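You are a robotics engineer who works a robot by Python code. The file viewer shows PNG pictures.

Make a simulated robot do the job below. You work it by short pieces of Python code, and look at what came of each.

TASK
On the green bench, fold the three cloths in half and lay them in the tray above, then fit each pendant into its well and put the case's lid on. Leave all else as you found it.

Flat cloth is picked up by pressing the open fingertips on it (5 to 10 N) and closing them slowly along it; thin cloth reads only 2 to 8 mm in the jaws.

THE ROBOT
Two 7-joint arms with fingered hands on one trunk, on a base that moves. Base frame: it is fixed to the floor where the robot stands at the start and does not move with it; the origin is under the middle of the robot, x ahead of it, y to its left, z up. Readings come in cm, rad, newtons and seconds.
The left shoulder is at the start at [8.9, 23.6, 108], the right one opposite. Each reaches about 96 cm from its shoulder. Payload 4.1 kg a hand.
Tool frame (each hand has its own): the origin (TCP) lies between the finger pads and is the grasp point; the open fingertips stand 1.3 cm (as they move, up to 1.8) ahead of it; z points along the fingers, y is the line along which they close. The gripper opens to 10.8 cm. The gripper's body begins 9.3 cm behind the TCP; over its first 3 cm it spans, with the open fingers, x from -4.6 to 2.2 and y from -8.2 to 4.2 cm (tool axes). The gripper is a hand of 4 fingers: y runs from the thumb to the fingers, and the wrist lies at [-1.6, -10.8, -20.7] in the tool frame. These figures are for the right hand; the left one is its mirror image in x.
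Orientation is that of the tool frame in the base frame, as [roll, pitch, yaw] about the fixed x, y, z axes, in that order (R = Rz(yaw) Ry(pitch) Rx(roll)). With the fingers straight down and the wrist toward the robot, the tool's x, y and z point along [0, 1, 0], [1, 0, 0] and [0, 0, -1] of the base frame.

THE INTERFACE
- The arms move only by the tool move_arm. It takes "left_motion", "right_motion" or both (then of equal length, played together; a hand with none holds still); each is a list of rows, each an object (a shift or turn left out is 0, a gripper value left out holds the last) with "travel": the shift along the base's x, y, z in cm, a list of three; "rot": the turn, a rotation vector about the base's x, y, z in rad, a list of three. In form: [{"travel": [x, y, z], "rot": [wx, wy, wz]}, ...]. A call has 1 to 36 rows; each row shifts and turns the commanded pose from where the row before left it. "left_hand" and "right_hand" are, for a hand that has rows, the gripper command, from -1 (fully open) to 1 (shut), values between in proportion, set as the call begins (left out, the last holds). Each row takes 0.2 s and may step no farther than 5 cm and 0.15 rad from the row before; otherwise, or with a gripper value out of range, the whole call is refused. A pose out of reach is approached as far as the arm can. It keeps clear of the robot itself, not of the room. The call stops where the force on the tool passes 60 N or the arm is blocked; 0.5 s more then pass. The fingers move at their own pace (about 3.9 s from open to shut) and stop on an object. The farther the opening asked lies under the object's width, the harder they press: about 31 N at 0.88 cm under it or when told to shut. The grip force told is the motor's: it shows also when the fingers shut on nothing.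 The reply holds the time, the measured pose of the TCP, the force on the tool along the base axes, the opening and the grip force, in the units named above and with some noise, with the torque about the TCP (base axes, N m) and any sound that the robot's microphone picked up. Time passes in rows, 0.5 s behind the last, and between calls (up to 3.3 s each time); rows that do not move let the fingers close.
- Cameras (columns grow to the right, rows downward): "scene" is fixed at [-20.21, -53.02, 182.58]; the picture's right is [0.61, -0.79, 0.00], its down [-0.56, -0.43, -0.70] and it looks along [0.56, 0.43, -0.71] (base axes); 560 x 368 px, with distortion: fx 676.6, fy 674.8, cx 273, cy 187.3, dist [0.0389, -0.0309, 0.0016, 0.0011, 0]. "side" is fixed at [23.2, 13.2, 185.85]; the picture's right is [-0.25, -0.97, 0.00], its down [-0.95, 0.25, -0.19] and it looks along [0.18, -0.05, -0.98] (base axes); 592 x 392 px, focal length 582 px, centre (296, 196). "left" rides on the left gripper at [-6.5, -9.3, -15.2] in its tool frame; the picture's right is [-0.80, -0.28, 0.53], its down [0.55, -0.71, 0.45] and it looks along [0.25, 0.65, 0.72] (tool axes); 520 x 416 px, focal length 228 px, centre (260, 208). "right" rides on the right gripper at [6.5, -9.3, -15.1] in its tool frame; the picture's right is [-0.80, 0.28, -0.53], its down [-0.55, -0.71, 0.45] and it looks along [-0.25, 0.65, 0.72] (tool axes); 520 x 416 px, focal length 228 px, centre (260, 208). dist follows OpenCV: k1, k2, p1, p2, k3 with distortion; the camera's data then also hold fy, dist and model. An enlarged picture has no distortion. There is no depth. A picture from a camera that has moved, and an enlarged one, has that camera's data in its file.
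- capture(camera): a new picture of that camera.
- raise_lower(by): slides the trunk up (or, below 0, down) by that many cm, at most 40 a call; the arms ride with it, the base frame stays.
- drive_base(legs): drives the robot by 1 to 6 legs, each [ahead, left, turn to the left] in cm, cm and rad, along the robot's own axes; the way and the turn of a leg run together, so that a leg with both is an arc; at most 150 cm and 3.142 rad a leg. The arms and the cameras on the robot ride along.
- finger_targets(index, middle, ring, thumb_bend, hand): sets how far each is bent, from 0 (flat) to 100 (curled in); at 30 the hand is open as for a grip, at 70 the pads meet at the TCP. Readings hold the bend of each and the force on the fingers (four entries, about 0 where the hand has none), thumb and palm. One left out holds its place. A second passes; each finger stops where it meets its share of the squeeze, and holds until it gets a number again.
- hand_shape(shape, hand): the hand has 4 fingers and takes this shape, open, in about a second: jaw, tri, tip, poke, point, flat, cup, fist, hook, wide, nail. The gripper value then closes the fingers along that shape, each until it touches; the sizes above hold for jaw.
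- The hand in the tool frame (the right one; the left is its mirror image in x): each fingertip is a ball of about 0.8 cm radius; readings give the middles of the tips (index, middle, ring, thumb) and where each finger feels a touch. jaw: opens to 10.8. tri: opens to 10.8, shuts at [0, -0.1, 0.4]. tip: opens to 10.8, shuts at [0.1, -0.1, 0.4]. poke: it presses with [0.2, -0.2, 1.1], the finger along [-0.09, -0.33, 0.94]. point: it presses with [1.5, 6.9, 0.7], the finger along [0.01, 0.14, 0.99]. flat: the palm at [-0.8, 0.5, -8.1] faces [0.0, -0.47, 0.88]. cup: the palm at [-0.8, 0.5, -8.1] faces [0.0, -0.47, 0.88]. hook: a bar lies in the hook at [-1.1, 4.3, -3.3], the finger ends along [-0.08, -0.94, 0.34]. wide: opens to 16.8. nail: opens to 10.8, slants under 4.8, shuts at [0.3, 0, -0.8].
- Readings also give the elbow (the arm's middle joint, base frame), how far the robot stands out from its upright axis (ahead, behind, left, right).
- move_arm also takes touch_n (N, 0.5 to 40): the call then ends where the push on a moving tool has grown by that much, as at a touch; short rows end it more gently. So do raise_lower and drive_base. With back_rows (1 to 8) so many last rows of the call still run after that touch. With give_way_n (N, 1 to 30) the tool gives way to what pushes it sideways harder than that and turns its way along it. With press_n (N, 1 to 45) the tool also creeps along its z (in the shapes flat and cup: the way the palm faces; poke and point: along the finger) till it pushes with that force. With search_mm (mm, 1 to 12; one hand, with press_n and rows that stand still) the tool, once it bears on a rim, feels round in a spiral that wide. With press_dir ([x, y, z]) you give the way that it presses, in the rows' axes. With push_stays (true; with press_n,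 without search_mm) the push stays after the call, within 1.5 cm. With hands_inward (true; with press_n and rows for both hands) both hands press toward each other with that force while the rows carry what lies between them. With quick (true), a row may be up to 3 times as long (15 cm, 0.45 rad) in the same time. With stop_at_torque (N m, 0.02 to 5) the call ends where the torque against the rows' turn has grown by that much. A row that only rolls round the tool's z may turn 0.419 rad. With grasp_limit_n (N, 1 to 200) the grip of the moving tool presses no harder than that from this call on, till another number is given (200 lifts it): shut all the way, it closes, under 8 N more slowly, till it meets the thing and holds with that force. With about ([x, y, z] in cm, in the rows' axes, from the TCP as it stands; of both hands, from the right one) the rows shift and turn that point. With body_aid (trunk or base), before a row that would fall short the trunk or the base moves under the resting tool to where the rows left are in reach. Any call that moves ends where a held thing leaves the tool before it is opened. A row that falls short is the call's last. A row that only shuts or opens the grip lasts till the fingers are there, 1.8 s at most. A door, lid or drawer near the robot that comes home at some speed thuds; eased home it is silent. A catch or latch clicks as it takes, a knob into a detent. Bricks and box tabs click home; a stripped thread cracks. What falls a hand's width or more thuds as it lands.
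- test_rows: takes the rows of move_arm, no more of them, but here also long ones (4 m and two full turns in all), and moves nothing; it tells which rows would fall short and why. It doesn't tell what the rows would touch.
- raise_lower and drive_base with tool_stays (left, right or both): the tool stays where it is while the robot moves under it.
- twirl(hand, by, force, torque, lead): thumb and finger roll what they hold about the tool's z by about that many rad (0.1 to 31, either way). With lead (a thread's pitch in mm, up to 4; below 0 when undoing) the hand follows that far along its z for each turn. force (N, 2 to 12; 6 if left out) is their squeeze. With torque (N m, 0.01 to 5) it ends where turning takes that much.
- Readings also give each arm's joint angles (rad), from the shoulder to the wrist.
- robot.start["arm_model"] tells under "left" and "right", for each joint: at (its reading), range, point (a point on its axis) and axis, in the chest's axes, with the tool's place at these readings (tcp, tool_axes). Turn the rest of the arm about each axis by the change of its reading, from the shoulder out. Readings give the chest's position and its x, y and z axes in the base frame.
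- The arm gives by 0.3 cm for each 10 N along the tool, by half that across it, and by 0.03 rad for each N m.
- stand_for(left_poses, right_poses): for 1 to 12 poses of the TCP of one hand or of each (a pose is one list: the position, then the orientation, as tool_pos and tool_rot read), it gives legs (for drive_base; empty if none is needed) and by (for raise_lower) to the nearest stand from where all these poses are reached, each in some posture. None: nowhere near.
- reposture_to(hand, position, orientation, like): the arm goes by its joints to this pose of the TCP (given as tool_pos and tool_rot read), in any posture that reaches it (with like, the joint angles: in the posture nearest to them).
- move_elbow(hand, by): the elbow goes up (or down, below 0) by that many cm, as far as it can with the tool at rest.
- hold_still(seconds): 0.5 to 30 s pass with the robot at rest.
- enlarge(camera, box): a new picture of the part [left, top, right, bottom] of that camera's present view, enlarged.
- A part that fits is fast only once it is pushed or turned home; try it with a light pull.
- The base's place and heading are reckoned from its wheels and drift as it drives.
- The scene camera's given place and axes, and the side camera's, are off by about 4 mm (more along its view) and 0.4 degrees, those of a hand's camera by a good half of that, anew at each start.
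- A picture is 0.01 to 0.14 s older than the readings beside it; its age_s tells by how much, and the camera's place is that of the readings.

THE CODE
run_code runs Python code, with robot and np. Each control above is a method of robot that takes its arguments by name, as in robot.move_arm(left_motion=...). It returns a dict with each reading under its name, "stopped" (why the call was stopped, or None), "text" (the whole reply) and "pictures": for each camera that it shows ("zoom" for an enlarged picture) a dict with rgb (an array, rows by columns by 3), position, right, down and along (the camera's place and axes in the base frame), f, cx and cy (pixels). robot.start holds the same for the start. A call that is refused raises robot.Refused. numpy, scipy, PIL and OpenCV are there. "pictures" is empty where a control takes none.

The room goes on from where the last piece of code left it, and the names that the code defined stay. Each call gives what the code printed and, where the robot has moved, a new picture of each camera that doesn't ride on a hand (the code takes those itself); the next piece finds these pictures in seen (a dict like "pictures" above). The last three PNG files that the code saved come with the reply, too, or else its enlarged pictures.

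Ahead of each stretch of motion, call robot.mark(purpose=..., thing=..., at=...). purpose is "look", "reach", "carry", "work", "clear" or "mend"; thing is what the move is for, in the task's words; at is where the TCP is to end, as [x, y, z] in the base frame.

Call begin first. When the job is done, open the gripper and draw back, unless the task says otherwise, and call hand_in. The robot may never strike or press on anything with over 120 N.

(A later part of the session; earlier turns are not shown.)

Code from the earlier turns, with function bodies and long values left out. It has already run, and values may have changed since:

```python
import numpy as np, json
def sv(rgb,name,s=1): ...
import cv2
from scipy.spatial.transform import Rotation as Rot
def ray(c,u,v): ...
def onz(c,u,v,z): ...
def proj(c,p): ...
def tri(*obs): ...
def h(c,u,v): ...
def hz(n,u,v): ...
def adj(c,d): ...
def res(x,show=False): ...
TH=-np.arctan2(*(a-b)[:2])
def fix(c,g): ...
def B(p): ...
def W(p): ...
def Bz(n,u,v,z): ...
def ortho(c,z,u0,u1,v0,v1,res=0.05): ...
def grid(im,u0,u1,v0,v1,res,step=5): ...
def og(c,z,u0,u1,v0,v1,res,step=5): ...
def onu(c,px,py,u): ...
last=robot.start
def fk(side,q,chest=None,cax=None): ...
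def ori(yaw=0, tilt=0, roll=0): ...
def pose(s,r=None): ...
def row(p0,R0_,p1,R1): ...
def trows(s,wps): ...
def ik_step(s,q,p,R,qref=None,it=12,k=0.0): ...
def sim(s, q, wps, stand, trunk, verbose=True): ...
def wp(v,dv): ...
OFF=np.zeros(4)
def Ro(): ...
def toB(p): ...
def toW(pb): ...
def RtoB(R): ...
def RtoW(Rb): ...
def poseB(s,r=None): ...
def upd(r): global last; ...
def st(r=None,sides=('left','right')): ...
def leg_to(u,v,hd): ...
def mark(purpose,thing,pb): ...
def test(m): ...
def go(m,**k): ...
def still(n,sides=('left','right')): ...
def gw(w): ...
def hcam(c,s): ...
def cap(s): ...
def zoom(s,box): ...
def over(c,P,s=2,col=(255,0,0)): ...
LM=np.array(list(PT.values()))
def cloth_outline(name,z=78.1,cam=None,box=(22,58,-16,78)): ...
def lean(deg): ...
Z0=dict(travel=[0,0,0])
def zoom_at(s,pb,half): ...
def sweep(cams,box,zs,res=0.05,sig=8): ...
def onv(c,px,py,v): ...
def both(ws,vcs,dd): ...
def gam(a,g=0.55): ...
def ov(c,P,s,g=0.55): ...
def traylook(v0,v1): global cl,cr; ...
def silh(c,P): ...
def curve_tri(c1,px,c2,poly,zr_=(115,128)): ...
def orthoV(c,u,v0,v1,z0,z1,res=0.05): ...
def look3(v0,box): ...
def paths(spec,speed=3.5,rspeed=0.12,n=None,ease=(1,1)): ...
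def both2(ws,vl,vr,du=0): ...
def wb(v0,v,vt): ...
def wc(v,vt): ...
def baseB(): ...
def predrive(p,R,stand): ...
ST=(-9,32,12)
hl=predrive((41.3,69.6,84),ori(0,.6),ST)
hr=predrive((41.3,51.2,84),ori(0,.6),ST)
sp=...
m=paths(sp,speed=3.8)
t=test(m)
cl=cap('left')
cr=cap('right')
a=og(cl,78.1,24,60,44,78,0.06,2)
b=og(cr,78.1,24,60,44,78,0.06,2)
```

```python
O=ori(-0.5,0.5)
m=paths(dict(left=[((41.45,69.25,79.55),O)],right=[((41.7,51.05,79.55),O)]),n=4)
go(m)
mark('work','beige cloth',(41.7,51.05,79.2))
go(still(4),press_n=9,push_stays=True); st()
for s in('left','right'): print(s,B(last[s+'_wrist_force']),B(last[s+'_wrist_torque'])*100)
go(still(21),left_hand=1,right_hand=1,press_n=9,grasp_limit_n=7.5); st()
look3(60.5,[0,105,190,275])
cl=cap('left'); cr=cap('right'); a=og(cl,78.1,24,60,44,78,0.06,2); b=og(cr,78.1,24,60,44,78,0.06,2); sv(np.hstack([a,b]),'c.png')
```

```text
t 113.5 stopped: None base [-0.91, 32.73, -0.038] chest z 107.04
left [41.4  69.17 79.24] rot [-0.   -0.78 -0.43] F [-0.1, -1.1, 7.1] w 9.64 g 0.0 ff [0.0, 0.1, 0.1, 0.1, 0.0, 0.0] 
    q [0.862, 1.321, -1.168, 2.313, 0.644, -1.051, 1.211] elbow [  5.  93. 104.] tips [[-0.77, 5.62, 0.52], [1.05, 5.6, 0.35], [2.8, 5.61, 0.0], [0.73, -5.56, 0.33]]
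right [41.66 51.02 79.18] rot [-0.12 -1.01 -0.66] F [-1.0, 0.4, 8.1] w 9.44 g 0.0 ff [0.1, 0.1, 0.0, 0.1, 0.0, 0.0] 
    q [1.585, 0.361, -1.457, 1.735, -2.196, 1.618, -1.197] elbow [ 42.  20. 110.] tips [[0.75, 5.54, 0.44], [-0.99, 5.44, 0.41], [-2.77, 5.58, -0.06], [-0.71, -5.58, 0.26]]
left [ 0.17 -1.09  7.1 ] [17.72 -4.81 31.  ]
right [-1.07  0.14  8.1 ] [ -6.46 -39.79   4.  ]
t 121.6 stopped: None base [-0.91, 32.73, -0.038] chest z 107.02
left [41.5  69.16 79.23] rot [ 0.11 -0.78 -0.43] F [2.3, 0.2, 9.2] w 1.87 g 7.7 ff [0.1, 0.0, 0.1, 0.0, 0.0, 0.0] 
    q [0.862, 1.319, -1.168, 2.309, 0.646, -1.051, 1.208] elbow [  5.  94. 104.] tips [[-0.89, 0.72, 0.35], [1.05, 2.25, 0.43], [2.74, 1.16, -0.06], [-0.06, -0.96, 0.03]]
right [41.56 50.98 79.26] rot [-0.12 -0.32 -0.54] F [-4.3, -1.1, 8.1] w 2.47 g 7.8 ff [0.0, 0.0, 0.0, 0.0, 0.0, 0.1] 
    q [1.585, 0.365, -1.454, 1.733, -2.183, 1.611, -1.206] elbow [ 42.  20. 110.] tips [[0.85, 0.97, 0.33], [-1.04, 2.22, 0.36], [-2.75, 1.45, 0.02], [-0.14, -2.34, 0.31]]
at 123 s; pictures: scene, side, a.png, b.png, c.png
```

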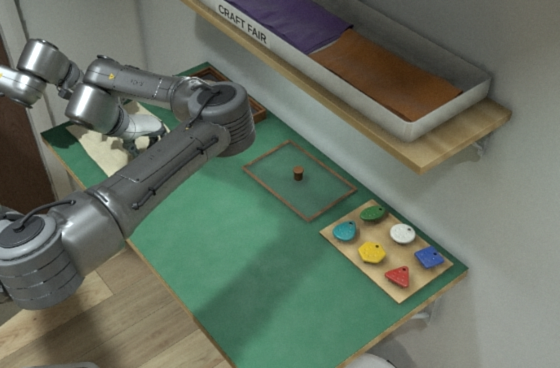

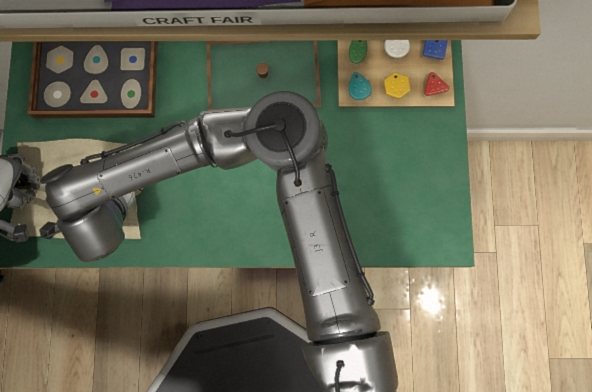

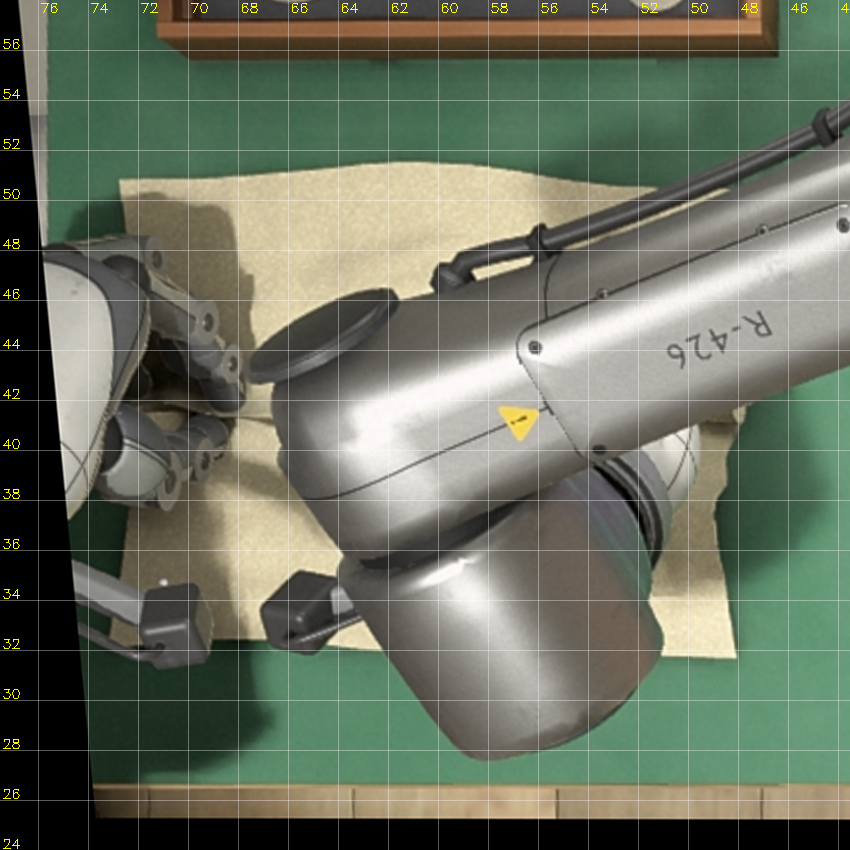

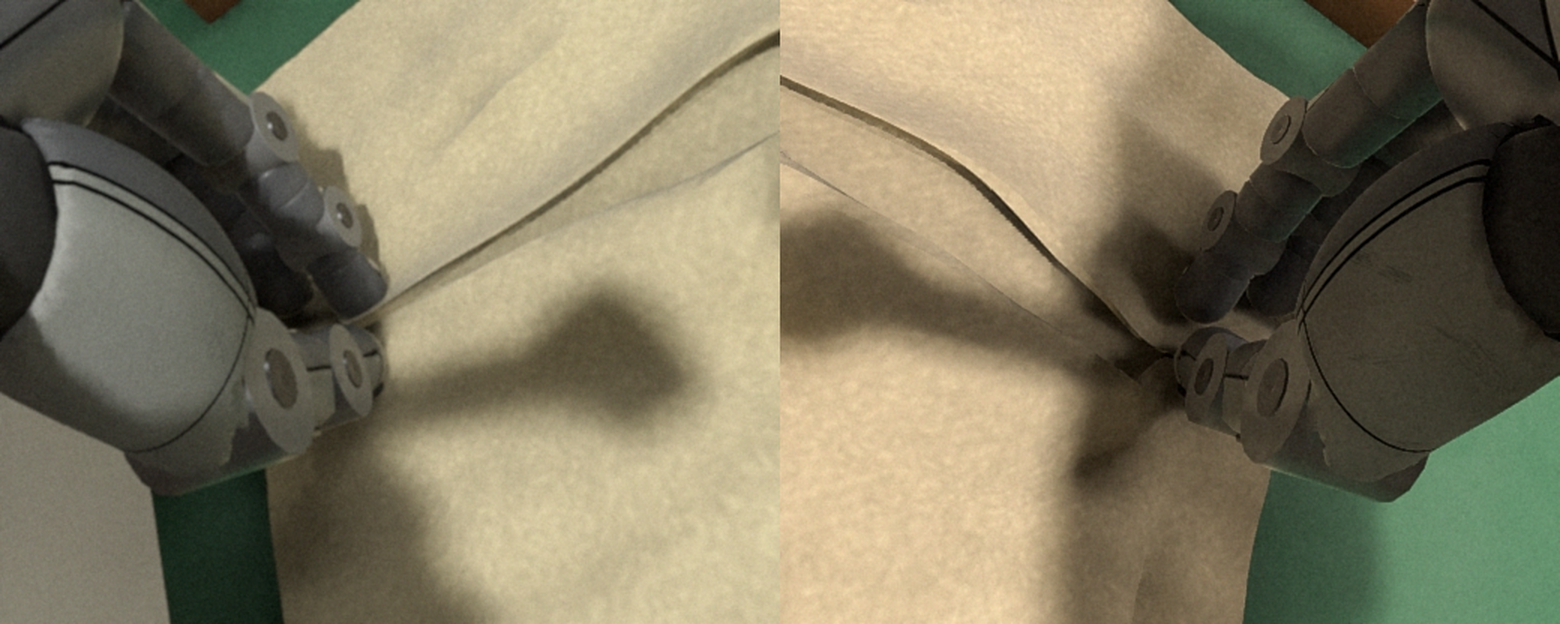

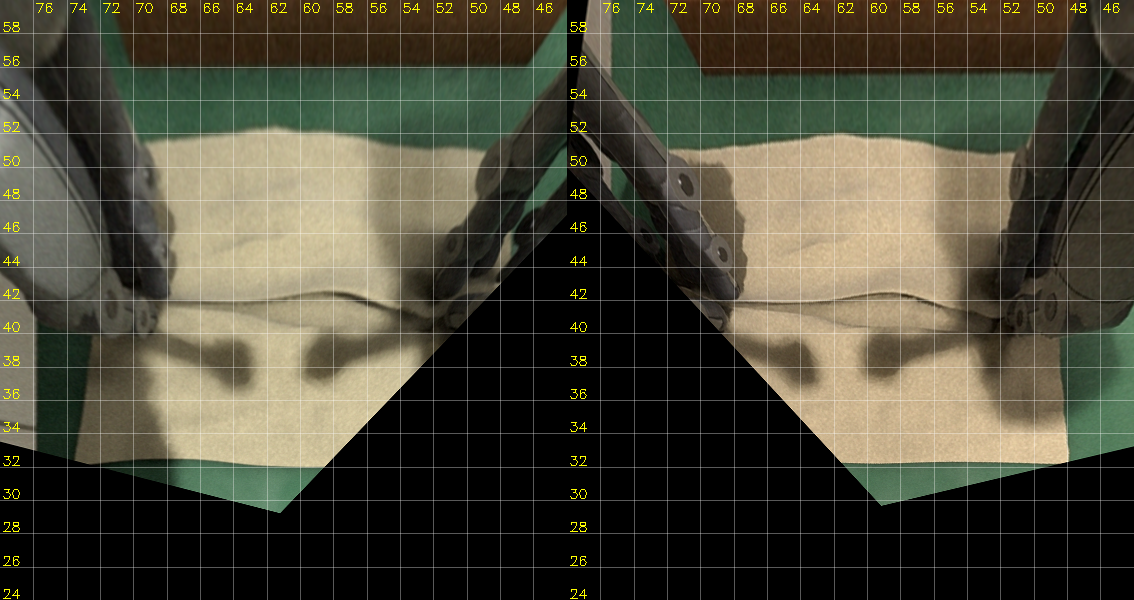

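```python
sv(gam(np.hstack([zoom('left',[360,20,520,180])['rgb'],zoom('right',[0,20,160,180])['rgb']]),.7),'a.png',1.5)
sv(gam(np.hstack([zoom('left',[230,200,330,280])['rgb'],zoom('right',[190,200,290,280])['rgb']]),.6),'b.png',1.5)
sv(gam(zoom('scene',[70,115,170,190])['rgb'],.8),'c.png',2)
```

```text
at 123 s; pictures: a.png, b.png, c.png
```

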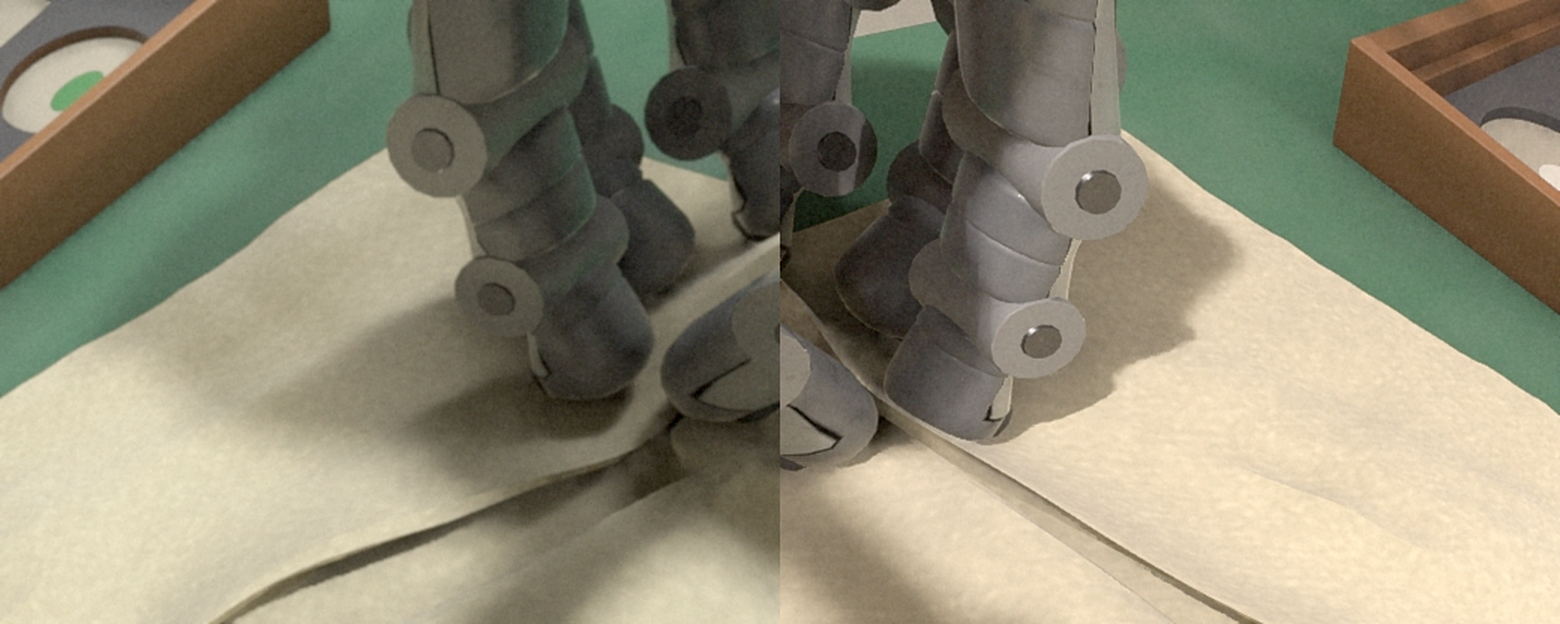

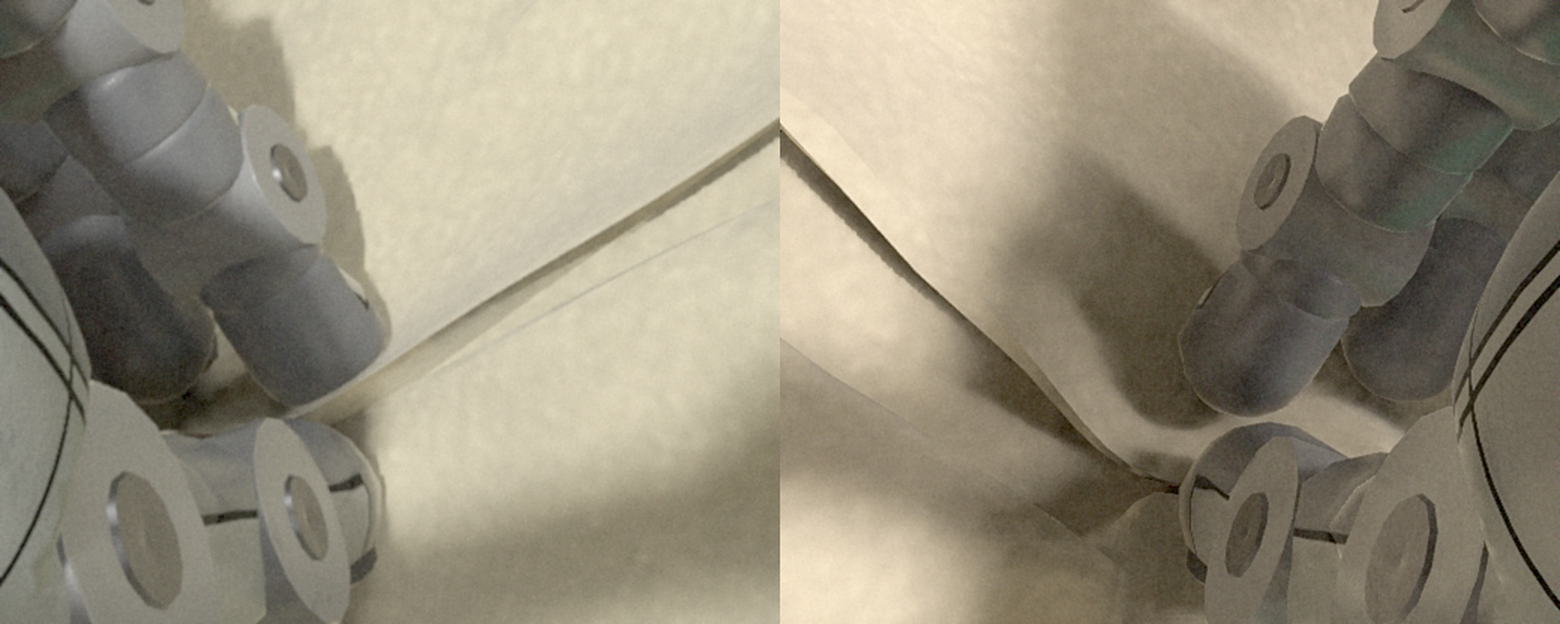

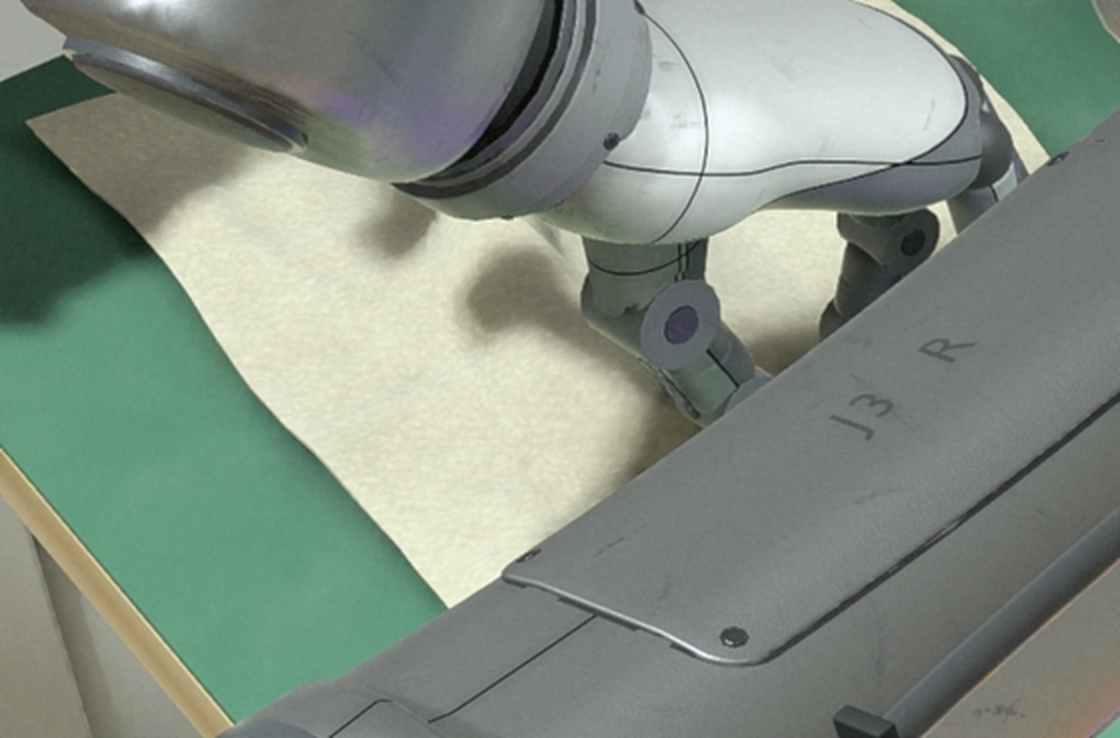

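```python
mark('mend','beige cloth',(42.4,51.05,79.3))
sp=dict(left=[((42.0,69.25,80.8),O),((42.5,69.25,80.8),O)],right=[((42.0,51.05,80.8),O),((42.2,51.05,80.8),O)])
m=paths(sp,n=4); dn=[dict(travel=[0,0,-0.6])]*2
for k in m: m[k]=m[k]+[Z0]*2+dn
go(m,left_hand=gw(4.6),right_hand=gw(4.6)); st()
go(still(3),press_n=6,push_stays=True); st()
go(still(13),left_hand=-1,right_hand=-1,press_n=6); st()
def look4():
    global cl,cr
    zt=zoom('side',[0,105,190,275]); sv(og(zt,78.1,24,58,43.5,77.5,0.04,2),'a.png')
    cl=cap('left'); cr=cap('right'); sv(np.hstack([cl['rgb'],cr['rgb']]),'b.png',1.5)
    a=og(cl,78.1,24,60,44,78,0.06,2); b=og(cr,78.1,24,60,44,78,0.06,2); sv(np.hstack([a,b]),'c.png')
look4()
```

```text
t 124.8 stopped: None base [-0.91, 32.72, -0.038] chest z 107.03
left [42.46 69.26 79.32] rot [ 0.11 -0.38 -0.43] F [0.2, -0.3, 7.0] w 4.49 g 0.0 ff [0.0, 0.0, 0.0, 0.1, 0.8, 0.0] 
    q [0.878, 1.304, -1.162, 2.285, 0.674, -1.058, 1.189] elbow [  6.  93. 104.] tips [[-0.79, 2.99, 0.37], [0.99, 3.13, 0.38], [2.69, 3.11, 0.0], [0.34, -3.07, 0.37]]
right [42.23 51.06 79.31] rot [-0.12 -0.49 -0.66] F [-0.9, -0.1, 2.9] w 4.57 g 0.0 ff [0.0, 0.1, 0.1, 0.1, 0.0, 0.1] 
    q [1.588, 0.368, -1.457, 1.723, -2.185, 1.602, -1.213] elbow [ 42.  20. 110.] tips [[0.87, 3.03, 0.38], [-0.97, 3.11, 0.4], [-2.69, 3.1, -0.01], [-0.3, -3.13, 0.35]]
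t 125.9 stopped: None base [-0.91, 32.72, -0.038] chest z 107.02
left [42.46 69.24 79.32] rot [ 0.11 -0.49 -0.43] F [0.4, -1.8, 5.5] w 4.73 g 0.0 ff [0.1, 0.1, 0.1, 0.1, 0.1, 0.0] 
    q [0.876, 1.302, -1.161, 2.285, 0.67, -1.056, 1.189] elbow [  6.  93. 104.] tips [[-0.79, 2.99, 0.37], [1.03, 2.97, 0.43], [2.69, 3.11, 0.0], [0.27, -3.29, 0.16]]
right [42.25 51.05 79.36] rot [-0.12 -0.38 -0.72] F [-0.5, 0.5, 7.2] w 4.32 g 0.0 ff [0.0, 0.0, 0.0, 0.0, 0.0, 0.1] 
    q [1.588, 0.37, -1.456, 1.721, -2.183, 1.602, -1.216] elbow [ 42.  20. 110.] tips [[0.87, 3.03, 0.38], [-1.03, 3.0, 0.55], [-2.69, 3.1, -0.01], [-0.33, -3.06, 0.44]]
t 130.0 stopped: None base [-0.91, 32.72, -0.038] chest z 107.02
left [42.52 69.28 79.23] rot [ 0.11 -1.01 -0.43] F [2.4, -0.9, 5.6] w 10.22 g 0.1 ff [0.0, 0.0, 0.0, 0.0, 0.0, 0.0] 
    q [0.867, 1.302, -1.159, 2.283, 0.654, -1.051, 1.192] elbow [  6.  93. 104.] tips [[-0.91, 6.22, 0.47], [0.91, 6.06, 0.45], [2.84, 6.22, 0.04], [0.69, -5.93, 0.24]]
right [42.26 50.98 79.19] rot [-0.18 -0.78 -0.83] F [-1.8, 0.1, 5.7] w 10.4 g 0.1 ff [0.1, 0.0, 0.1, 0.1, 0.0, 0.0] 
    q [1.588, 0.365, -1.461, 1.721, -2.189, 1.606, -1.21] elbow [ 42.  20. 110.] tips [[0.95, 6.25, 0.36], [-0.99, 6.2, 0.39], [-2.7, 6.12, 0.1], [-0.7, -6.06, 0.24]]
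at 130 s; pictures: scene, side, a.png, b.png, c.png
```

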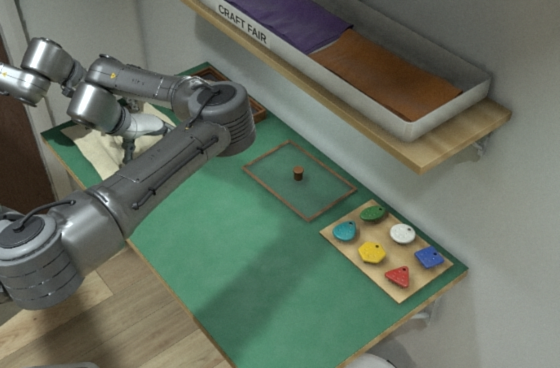

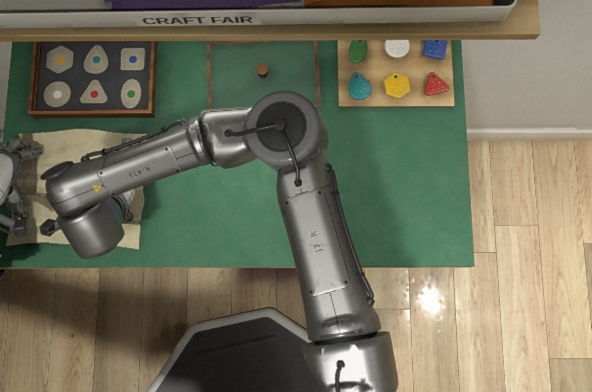

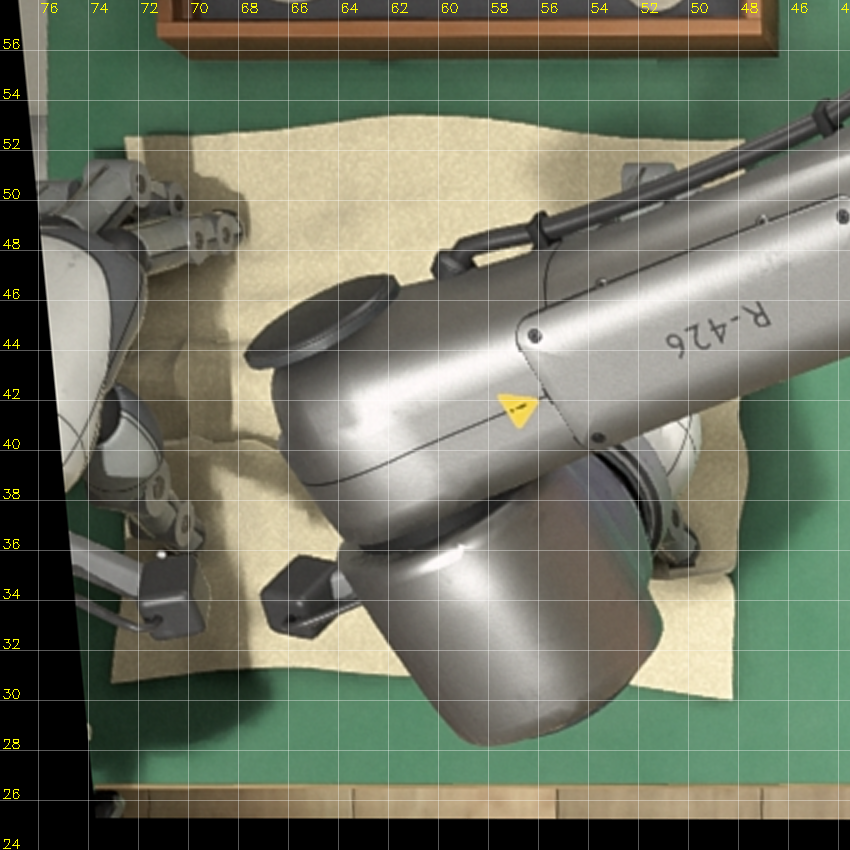

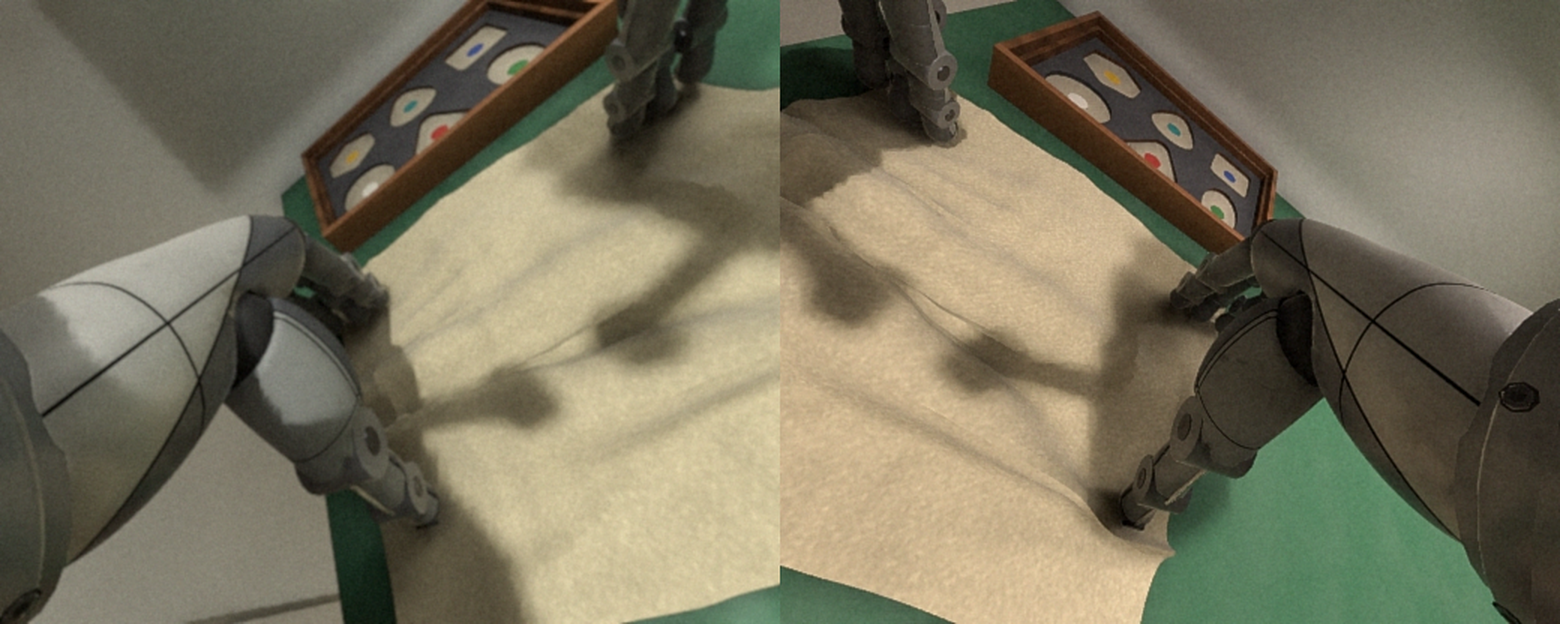

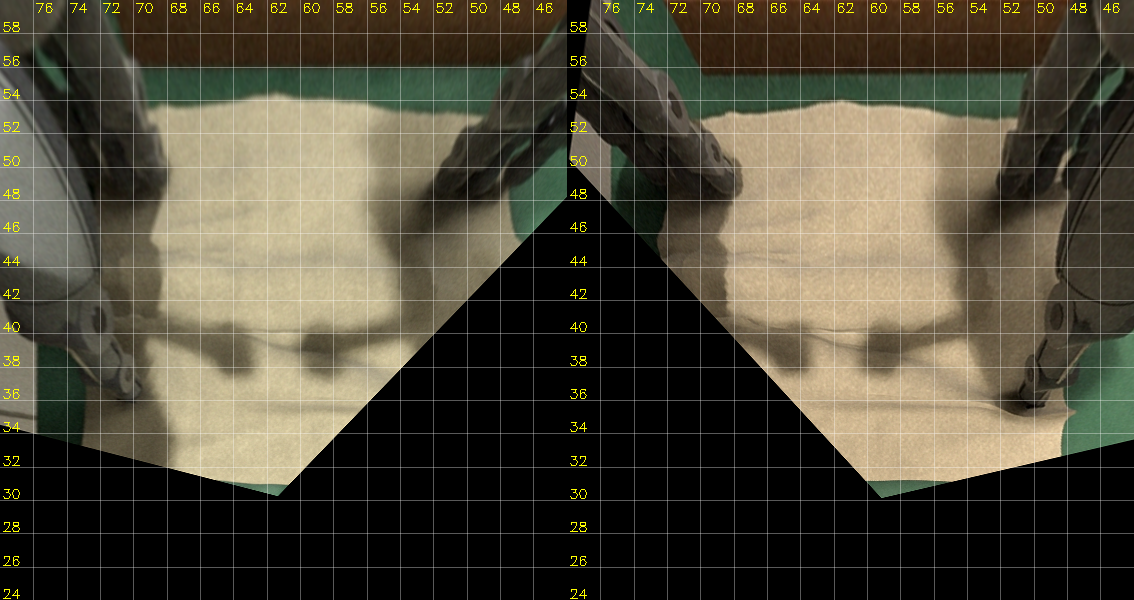

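```python
def profiles(cams,box,zs,vs,sig=6):
    sc=sweep(cams,box,zs,sig=sig); rowsim=[]
    for v in vs:
        a=sc[:,::-1,int((box[3]-v)/.05)][::-1]; a=np.clip(a/(0.6*(len(cams)*(len(cams)-1)/2)**.7),0,1)*255; a=cv2.resize(a.astype(np.uint8),(a.shape[1]*2,a.shape[0]*4)); a=cv2.cvtColor(a,cv2.COLOR_GRAY2RGB)
        for u in range(box[0],box[1],2): cv2.putText(a,str(u),(int((u-box[0])*40),12),0,.4,(255,255,0),1)
        for z in (78,80): cv2.line(a,(0,int((zs[-1]-z)*40)),(a.shape[1],int((zs[-1]-z)*40)),(255,0,0),1)
        cv2.putText(a,'v=%g'%v,(5,40),0,.6,(0,255,0),1); rowsim.append(a)
    return np.vstack(rowsim)
cL=zoom_at('left',(41,60,78.5),130); cR=zoom_at('right',(41,60,78.5),130)
sv(profiles([cL,cR],(32,54,53,67),np.arange(76.5,81.6,0.1),(65,62.5,60,57.5,55)),'a.png')
sv(np.hstack([cL['rgb'],cR['rgb']]),'b.png',1.5)
sv(np.hstack([zoom('left',[230,200,380,320])['rgb'],zoom('right',[150,270,300,390])['rgb']]),'c.png',1.5)
```

```text
at 130 s; pictures: a.png, b.png, c.png
```

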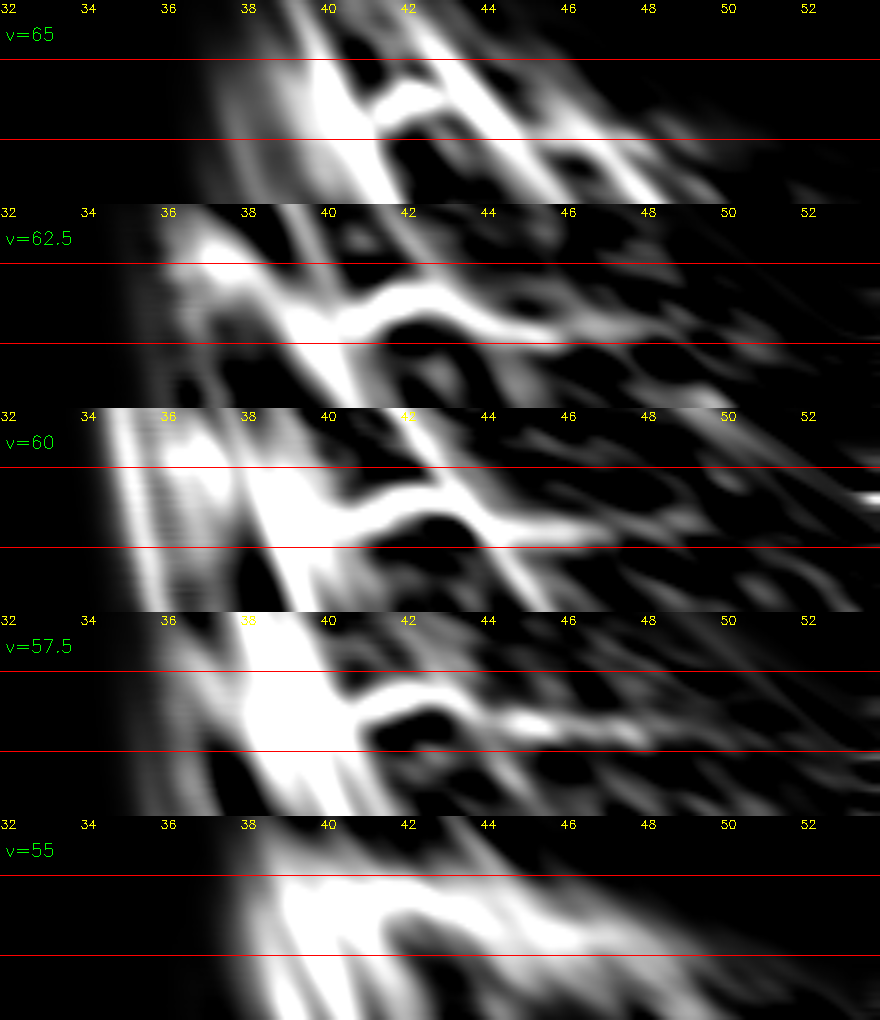

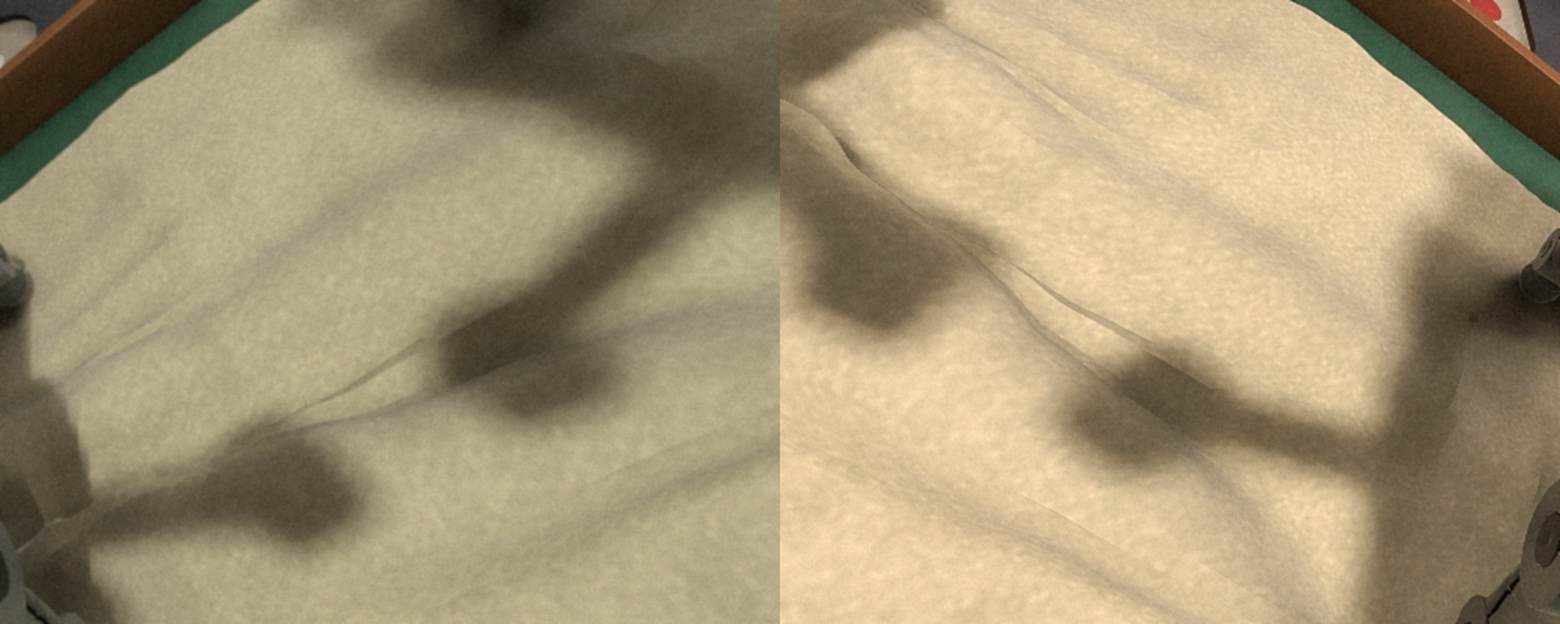

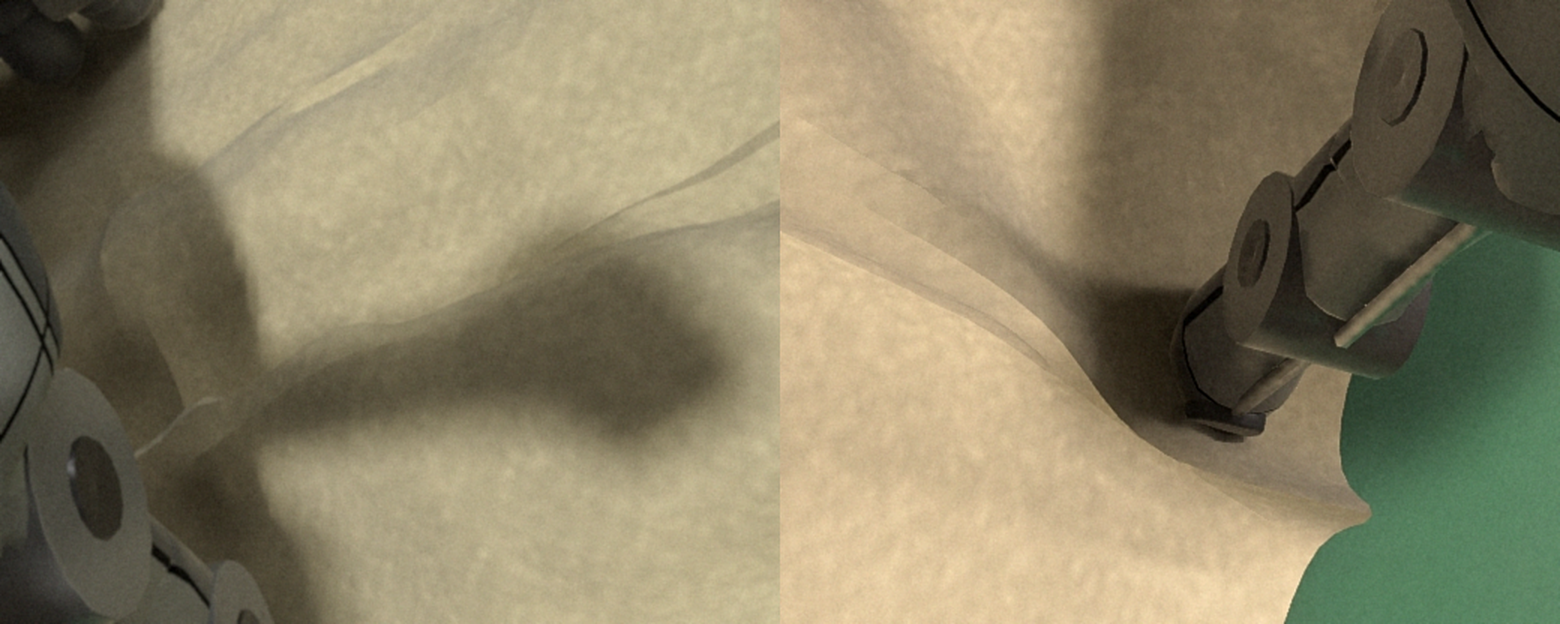

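```python
O=ori(0,0.9)
mark('mend','beige cloth',(41.9,51.05,79.3))
m=paths(dict(left=[((42.2,69.25,81.9),O)],right=[((41.9,51.05,81.9),O)]),n=2,ease=(0,0))
go(m)
m=still(8); dn=[dict(travel=[0,0,-0.8])]*3
for k in m: m[k]=m[k]+dn
go(m,left_hand=gw(4.8),right_hand=gw(4.8)); st()
go(still(3),press_n=7,push_stays=True); st()
sv(np.hstack([zoom('left',[190,160,370,340])['rgb'],zoom('right',[150,160,330,340])['rgb']]),'b.png',1.5)
cL=zoom_at('left',(41,60,78.5),130); cR=zoom_at('right',(41,60,78.5),130)
sv(profiles([cL,cR],(32,54,53,67),np.arange(76.5,81.6,0.1),(65,62.5,60,57.5,55)),'a.png')
sv(np.hstack([zoom('left',[360,20,520,180])['rgb'],zoom('right',[0,20,160,180])['rgb']]),'c.png',1.5)
```

```text
t 134.9 stopped: None base [-0.91, 32.72, -0.038] chest z 107.03
left [42.11 69.21 79.36] rot [-0.11 -0.32  0.09] F [0.6, 0.5, 5.3] w 4.78 g 0.1 ff [0.0, 0.0, 0.0, 0.0, 0.0, 0.0] 
    q [0.866, 1.304, -1.148, 2.297, 0.668, -1.07, 1.197] elbow [  6.  93. 104.] tips [[-0.88, 3.09, 0.48], [1.04, 3.16, 0.38], [2.66, 3.24, 0.04], [0.29, -3.22, 0.27]]
right [41.97 51.13 79.39] rot [ 0.29 -0.89  0.6 ] F [0.3, -0.7, 0.2] w 4.78 g 0.0 ff [0.1, 0.1, 0.0, 0.0, 0.1, 0.0] 
    q [1.593, 0.374, -1.464, 1.74, -2.192, 1.592, -1.211] elbow [ 42.  20. 110.] tips [[0.84, 3.13, 0.39], [-0.96, 3.21, 0.34], [-2.74, 3.2, 0.09], [-0.32, -3.19, 0.38]]
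t 136.1 stopped: None base [-0.91, 32.72, -0.038] chest z 107.02
left [42.09 69.23 79.33] rot [-0.11 -0.32  0.09] F [-0.8, 0.7, 6.8] w 4.85 g 0.0 ff [0.0, 0.0, 0.0, 0.0, 0.1, 0.1] 
    q [0.864, 1.304, -1.148, 2.293, 0.67, -1.068, 1.196] elbow [  6.  93. 104.] tips [[-0.78, 3.12, 0.35], [0.98, 3.1, 0.33], [2.66, 3.24, 0.04], [0.3, -3.17, 0.34]]
right [41.95 51.11 79.29] rot [ 0.29 -0.61  0.54] F [0.4, -2.2, 7.2] w 4.79 g 0.0 ff [0.0, 0.1, 0.0, 0.0, 0.0, 0.0] 
    q [1.592, 0.374, -1.464, 1.737, -2.19, 1.587, -1.215] elbow [ 42.  20. 110.] tips [[0.84, 3.13, 0.39], [-0.96, 3.21, 0.34], [-2.74, 3.2, 0.09], [-0.32, -3.19, 0.38]]
at 136 s; pictures: scene, side, b.png, a.png, c.png
```

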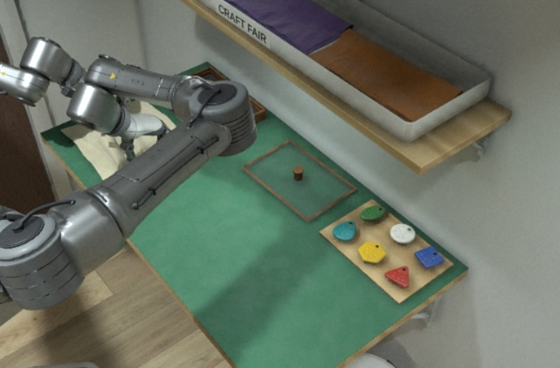

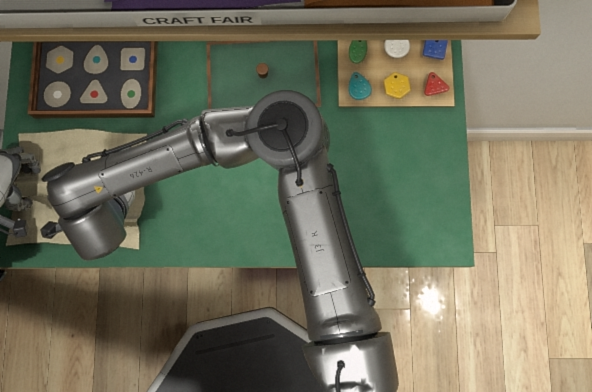

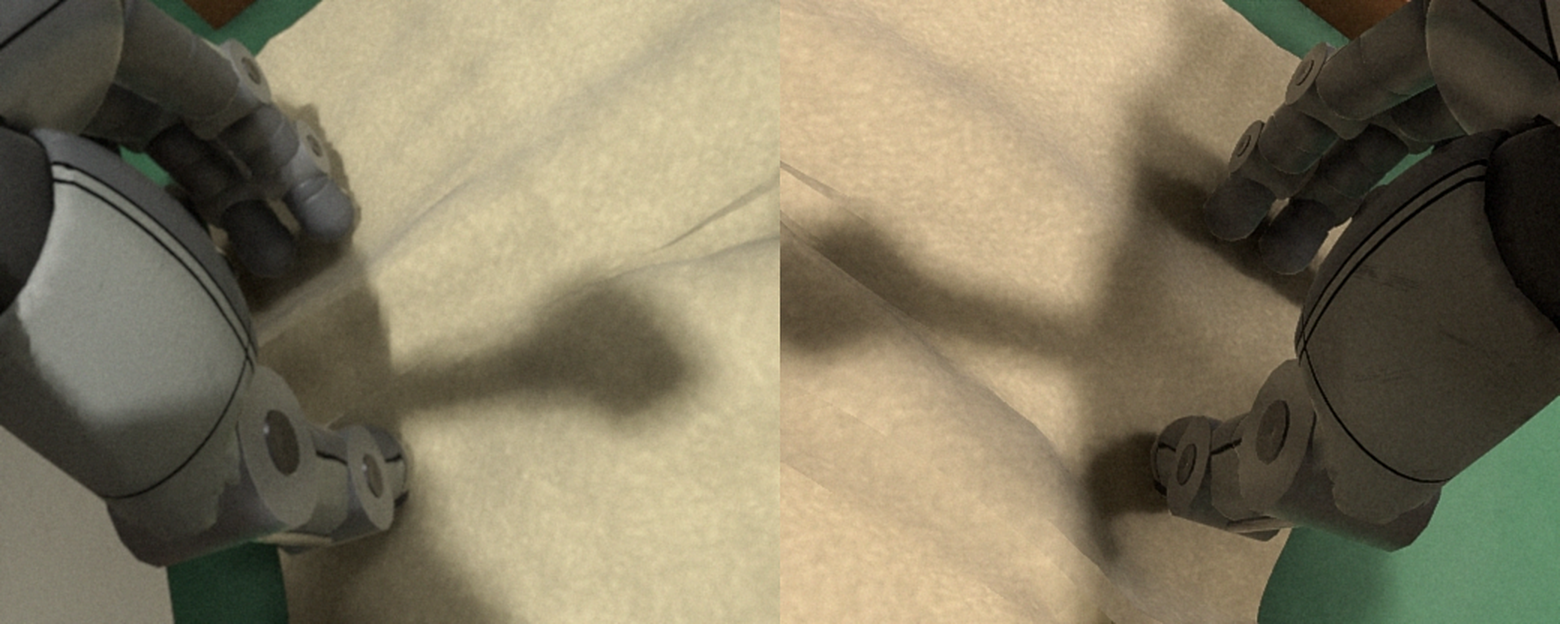

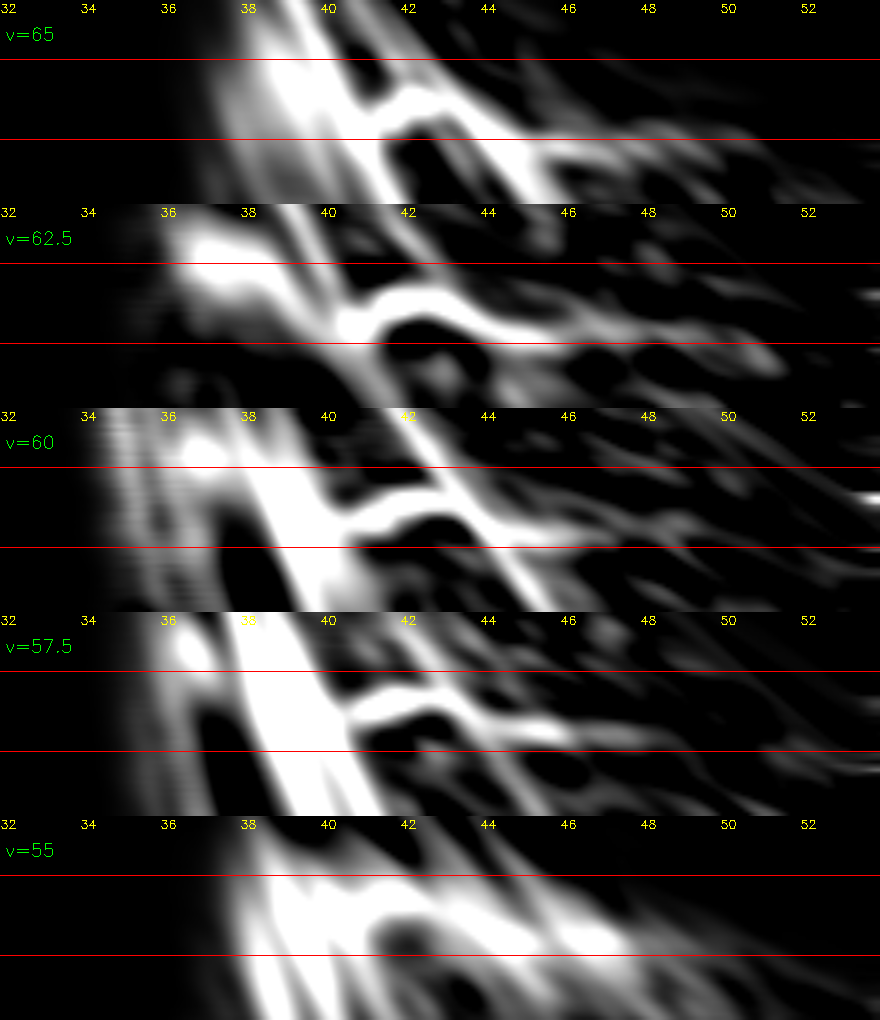

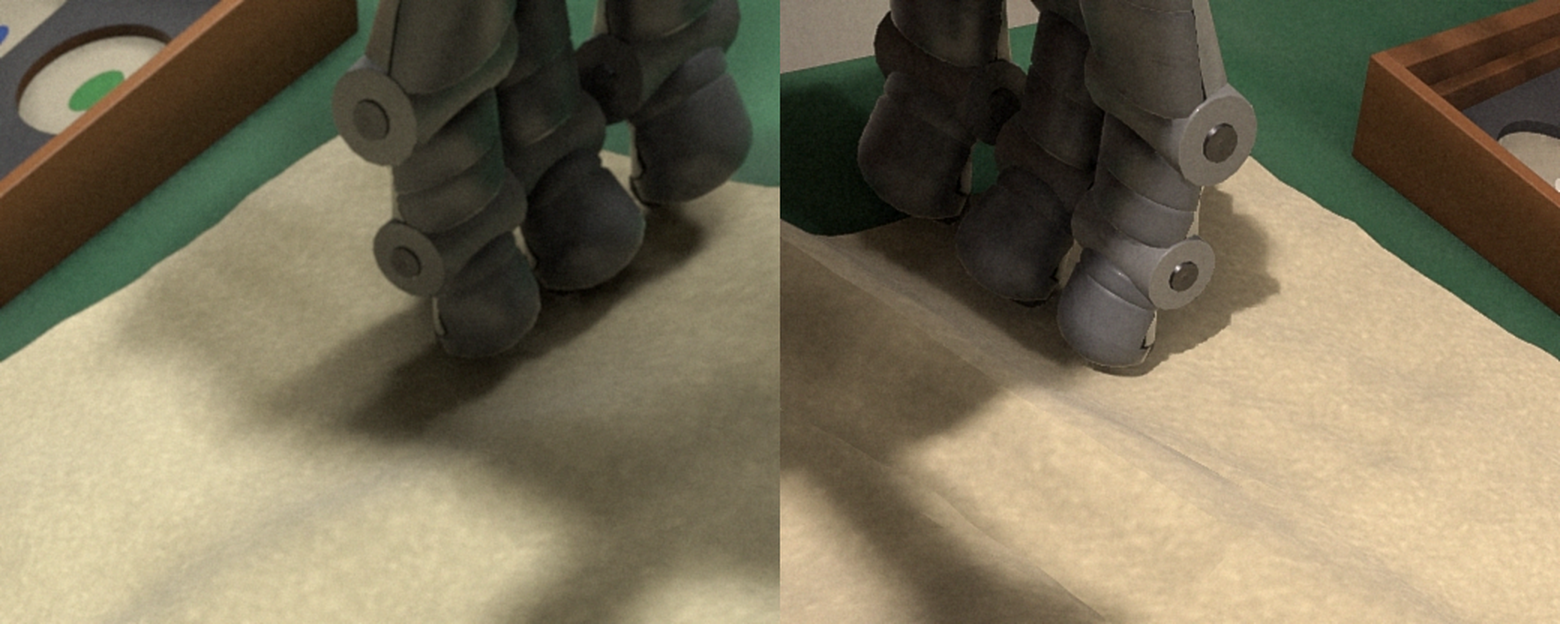

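```python
mark('work','beige cloth',(41.9,51.05,79.2))
go(still(13),left_hand=1,right_hand=1,press_n=7,grasp_limit_n=7.5); st()
zt=zoom('side',[0,105,190,275]); sv(og(zt,78.1,24,58,43.5,77.5,0.04,2),'a.png')
sv(np.hstack([zoom('left',[190,160,370,340])['rgb'],zoom('right',[150,160,330,340])['rgb']]),'b.png',1.5)
sv(np.hstack([zoom('left',[360,20,520,180])['rgb'],zoom('right',[0,20,160,180])['rgb']]),'c.png',1.5)
```

```text
t 140.8 stopped: None base [-0.91, 32.73, -0.038] chest z 107.02
left [42.25 69.21 79.26] rot [-0.   -0.61 -0.03] F [4.2, 1.6, 7.1] w 0.83 g 7.3 ff [0.0, 0.1, 0.0, 0.0, 0.0, 0.1] 
    q [0.86, 1.3, -1.147, 2.292, 0.66, -1.068, 1.197] elbow [  6.  93. 103.] tips [[-0.74, 1.19, 0.37], [0.87, 1.0, 0.47], [2.7, 0.8, 0.02], [-0.18, -0.39, 0.01]]
right [42.11 51.16 79.22] rot [ 0.29 -1.12  0.6 ] F [3.3, -1.0, 6.4] w 0.61 g 7.0 ff [0.0, 0.0, 0.0, 0.0, 0.1, 0.0] 
    q [1.593, 0.37, -1.468, 1.735, -2.197, 1.588, -1.211] elbow [ 42.  20. 110.] tips [[0.84, 0.44, 0.28], [-1.02, 0.55, 0.34], [-2.69, 0.05, 0.06], [0.06, -1.11, 0.16]]
at 141 s; pictures: scene, side, a.png, b.png, c.png
```

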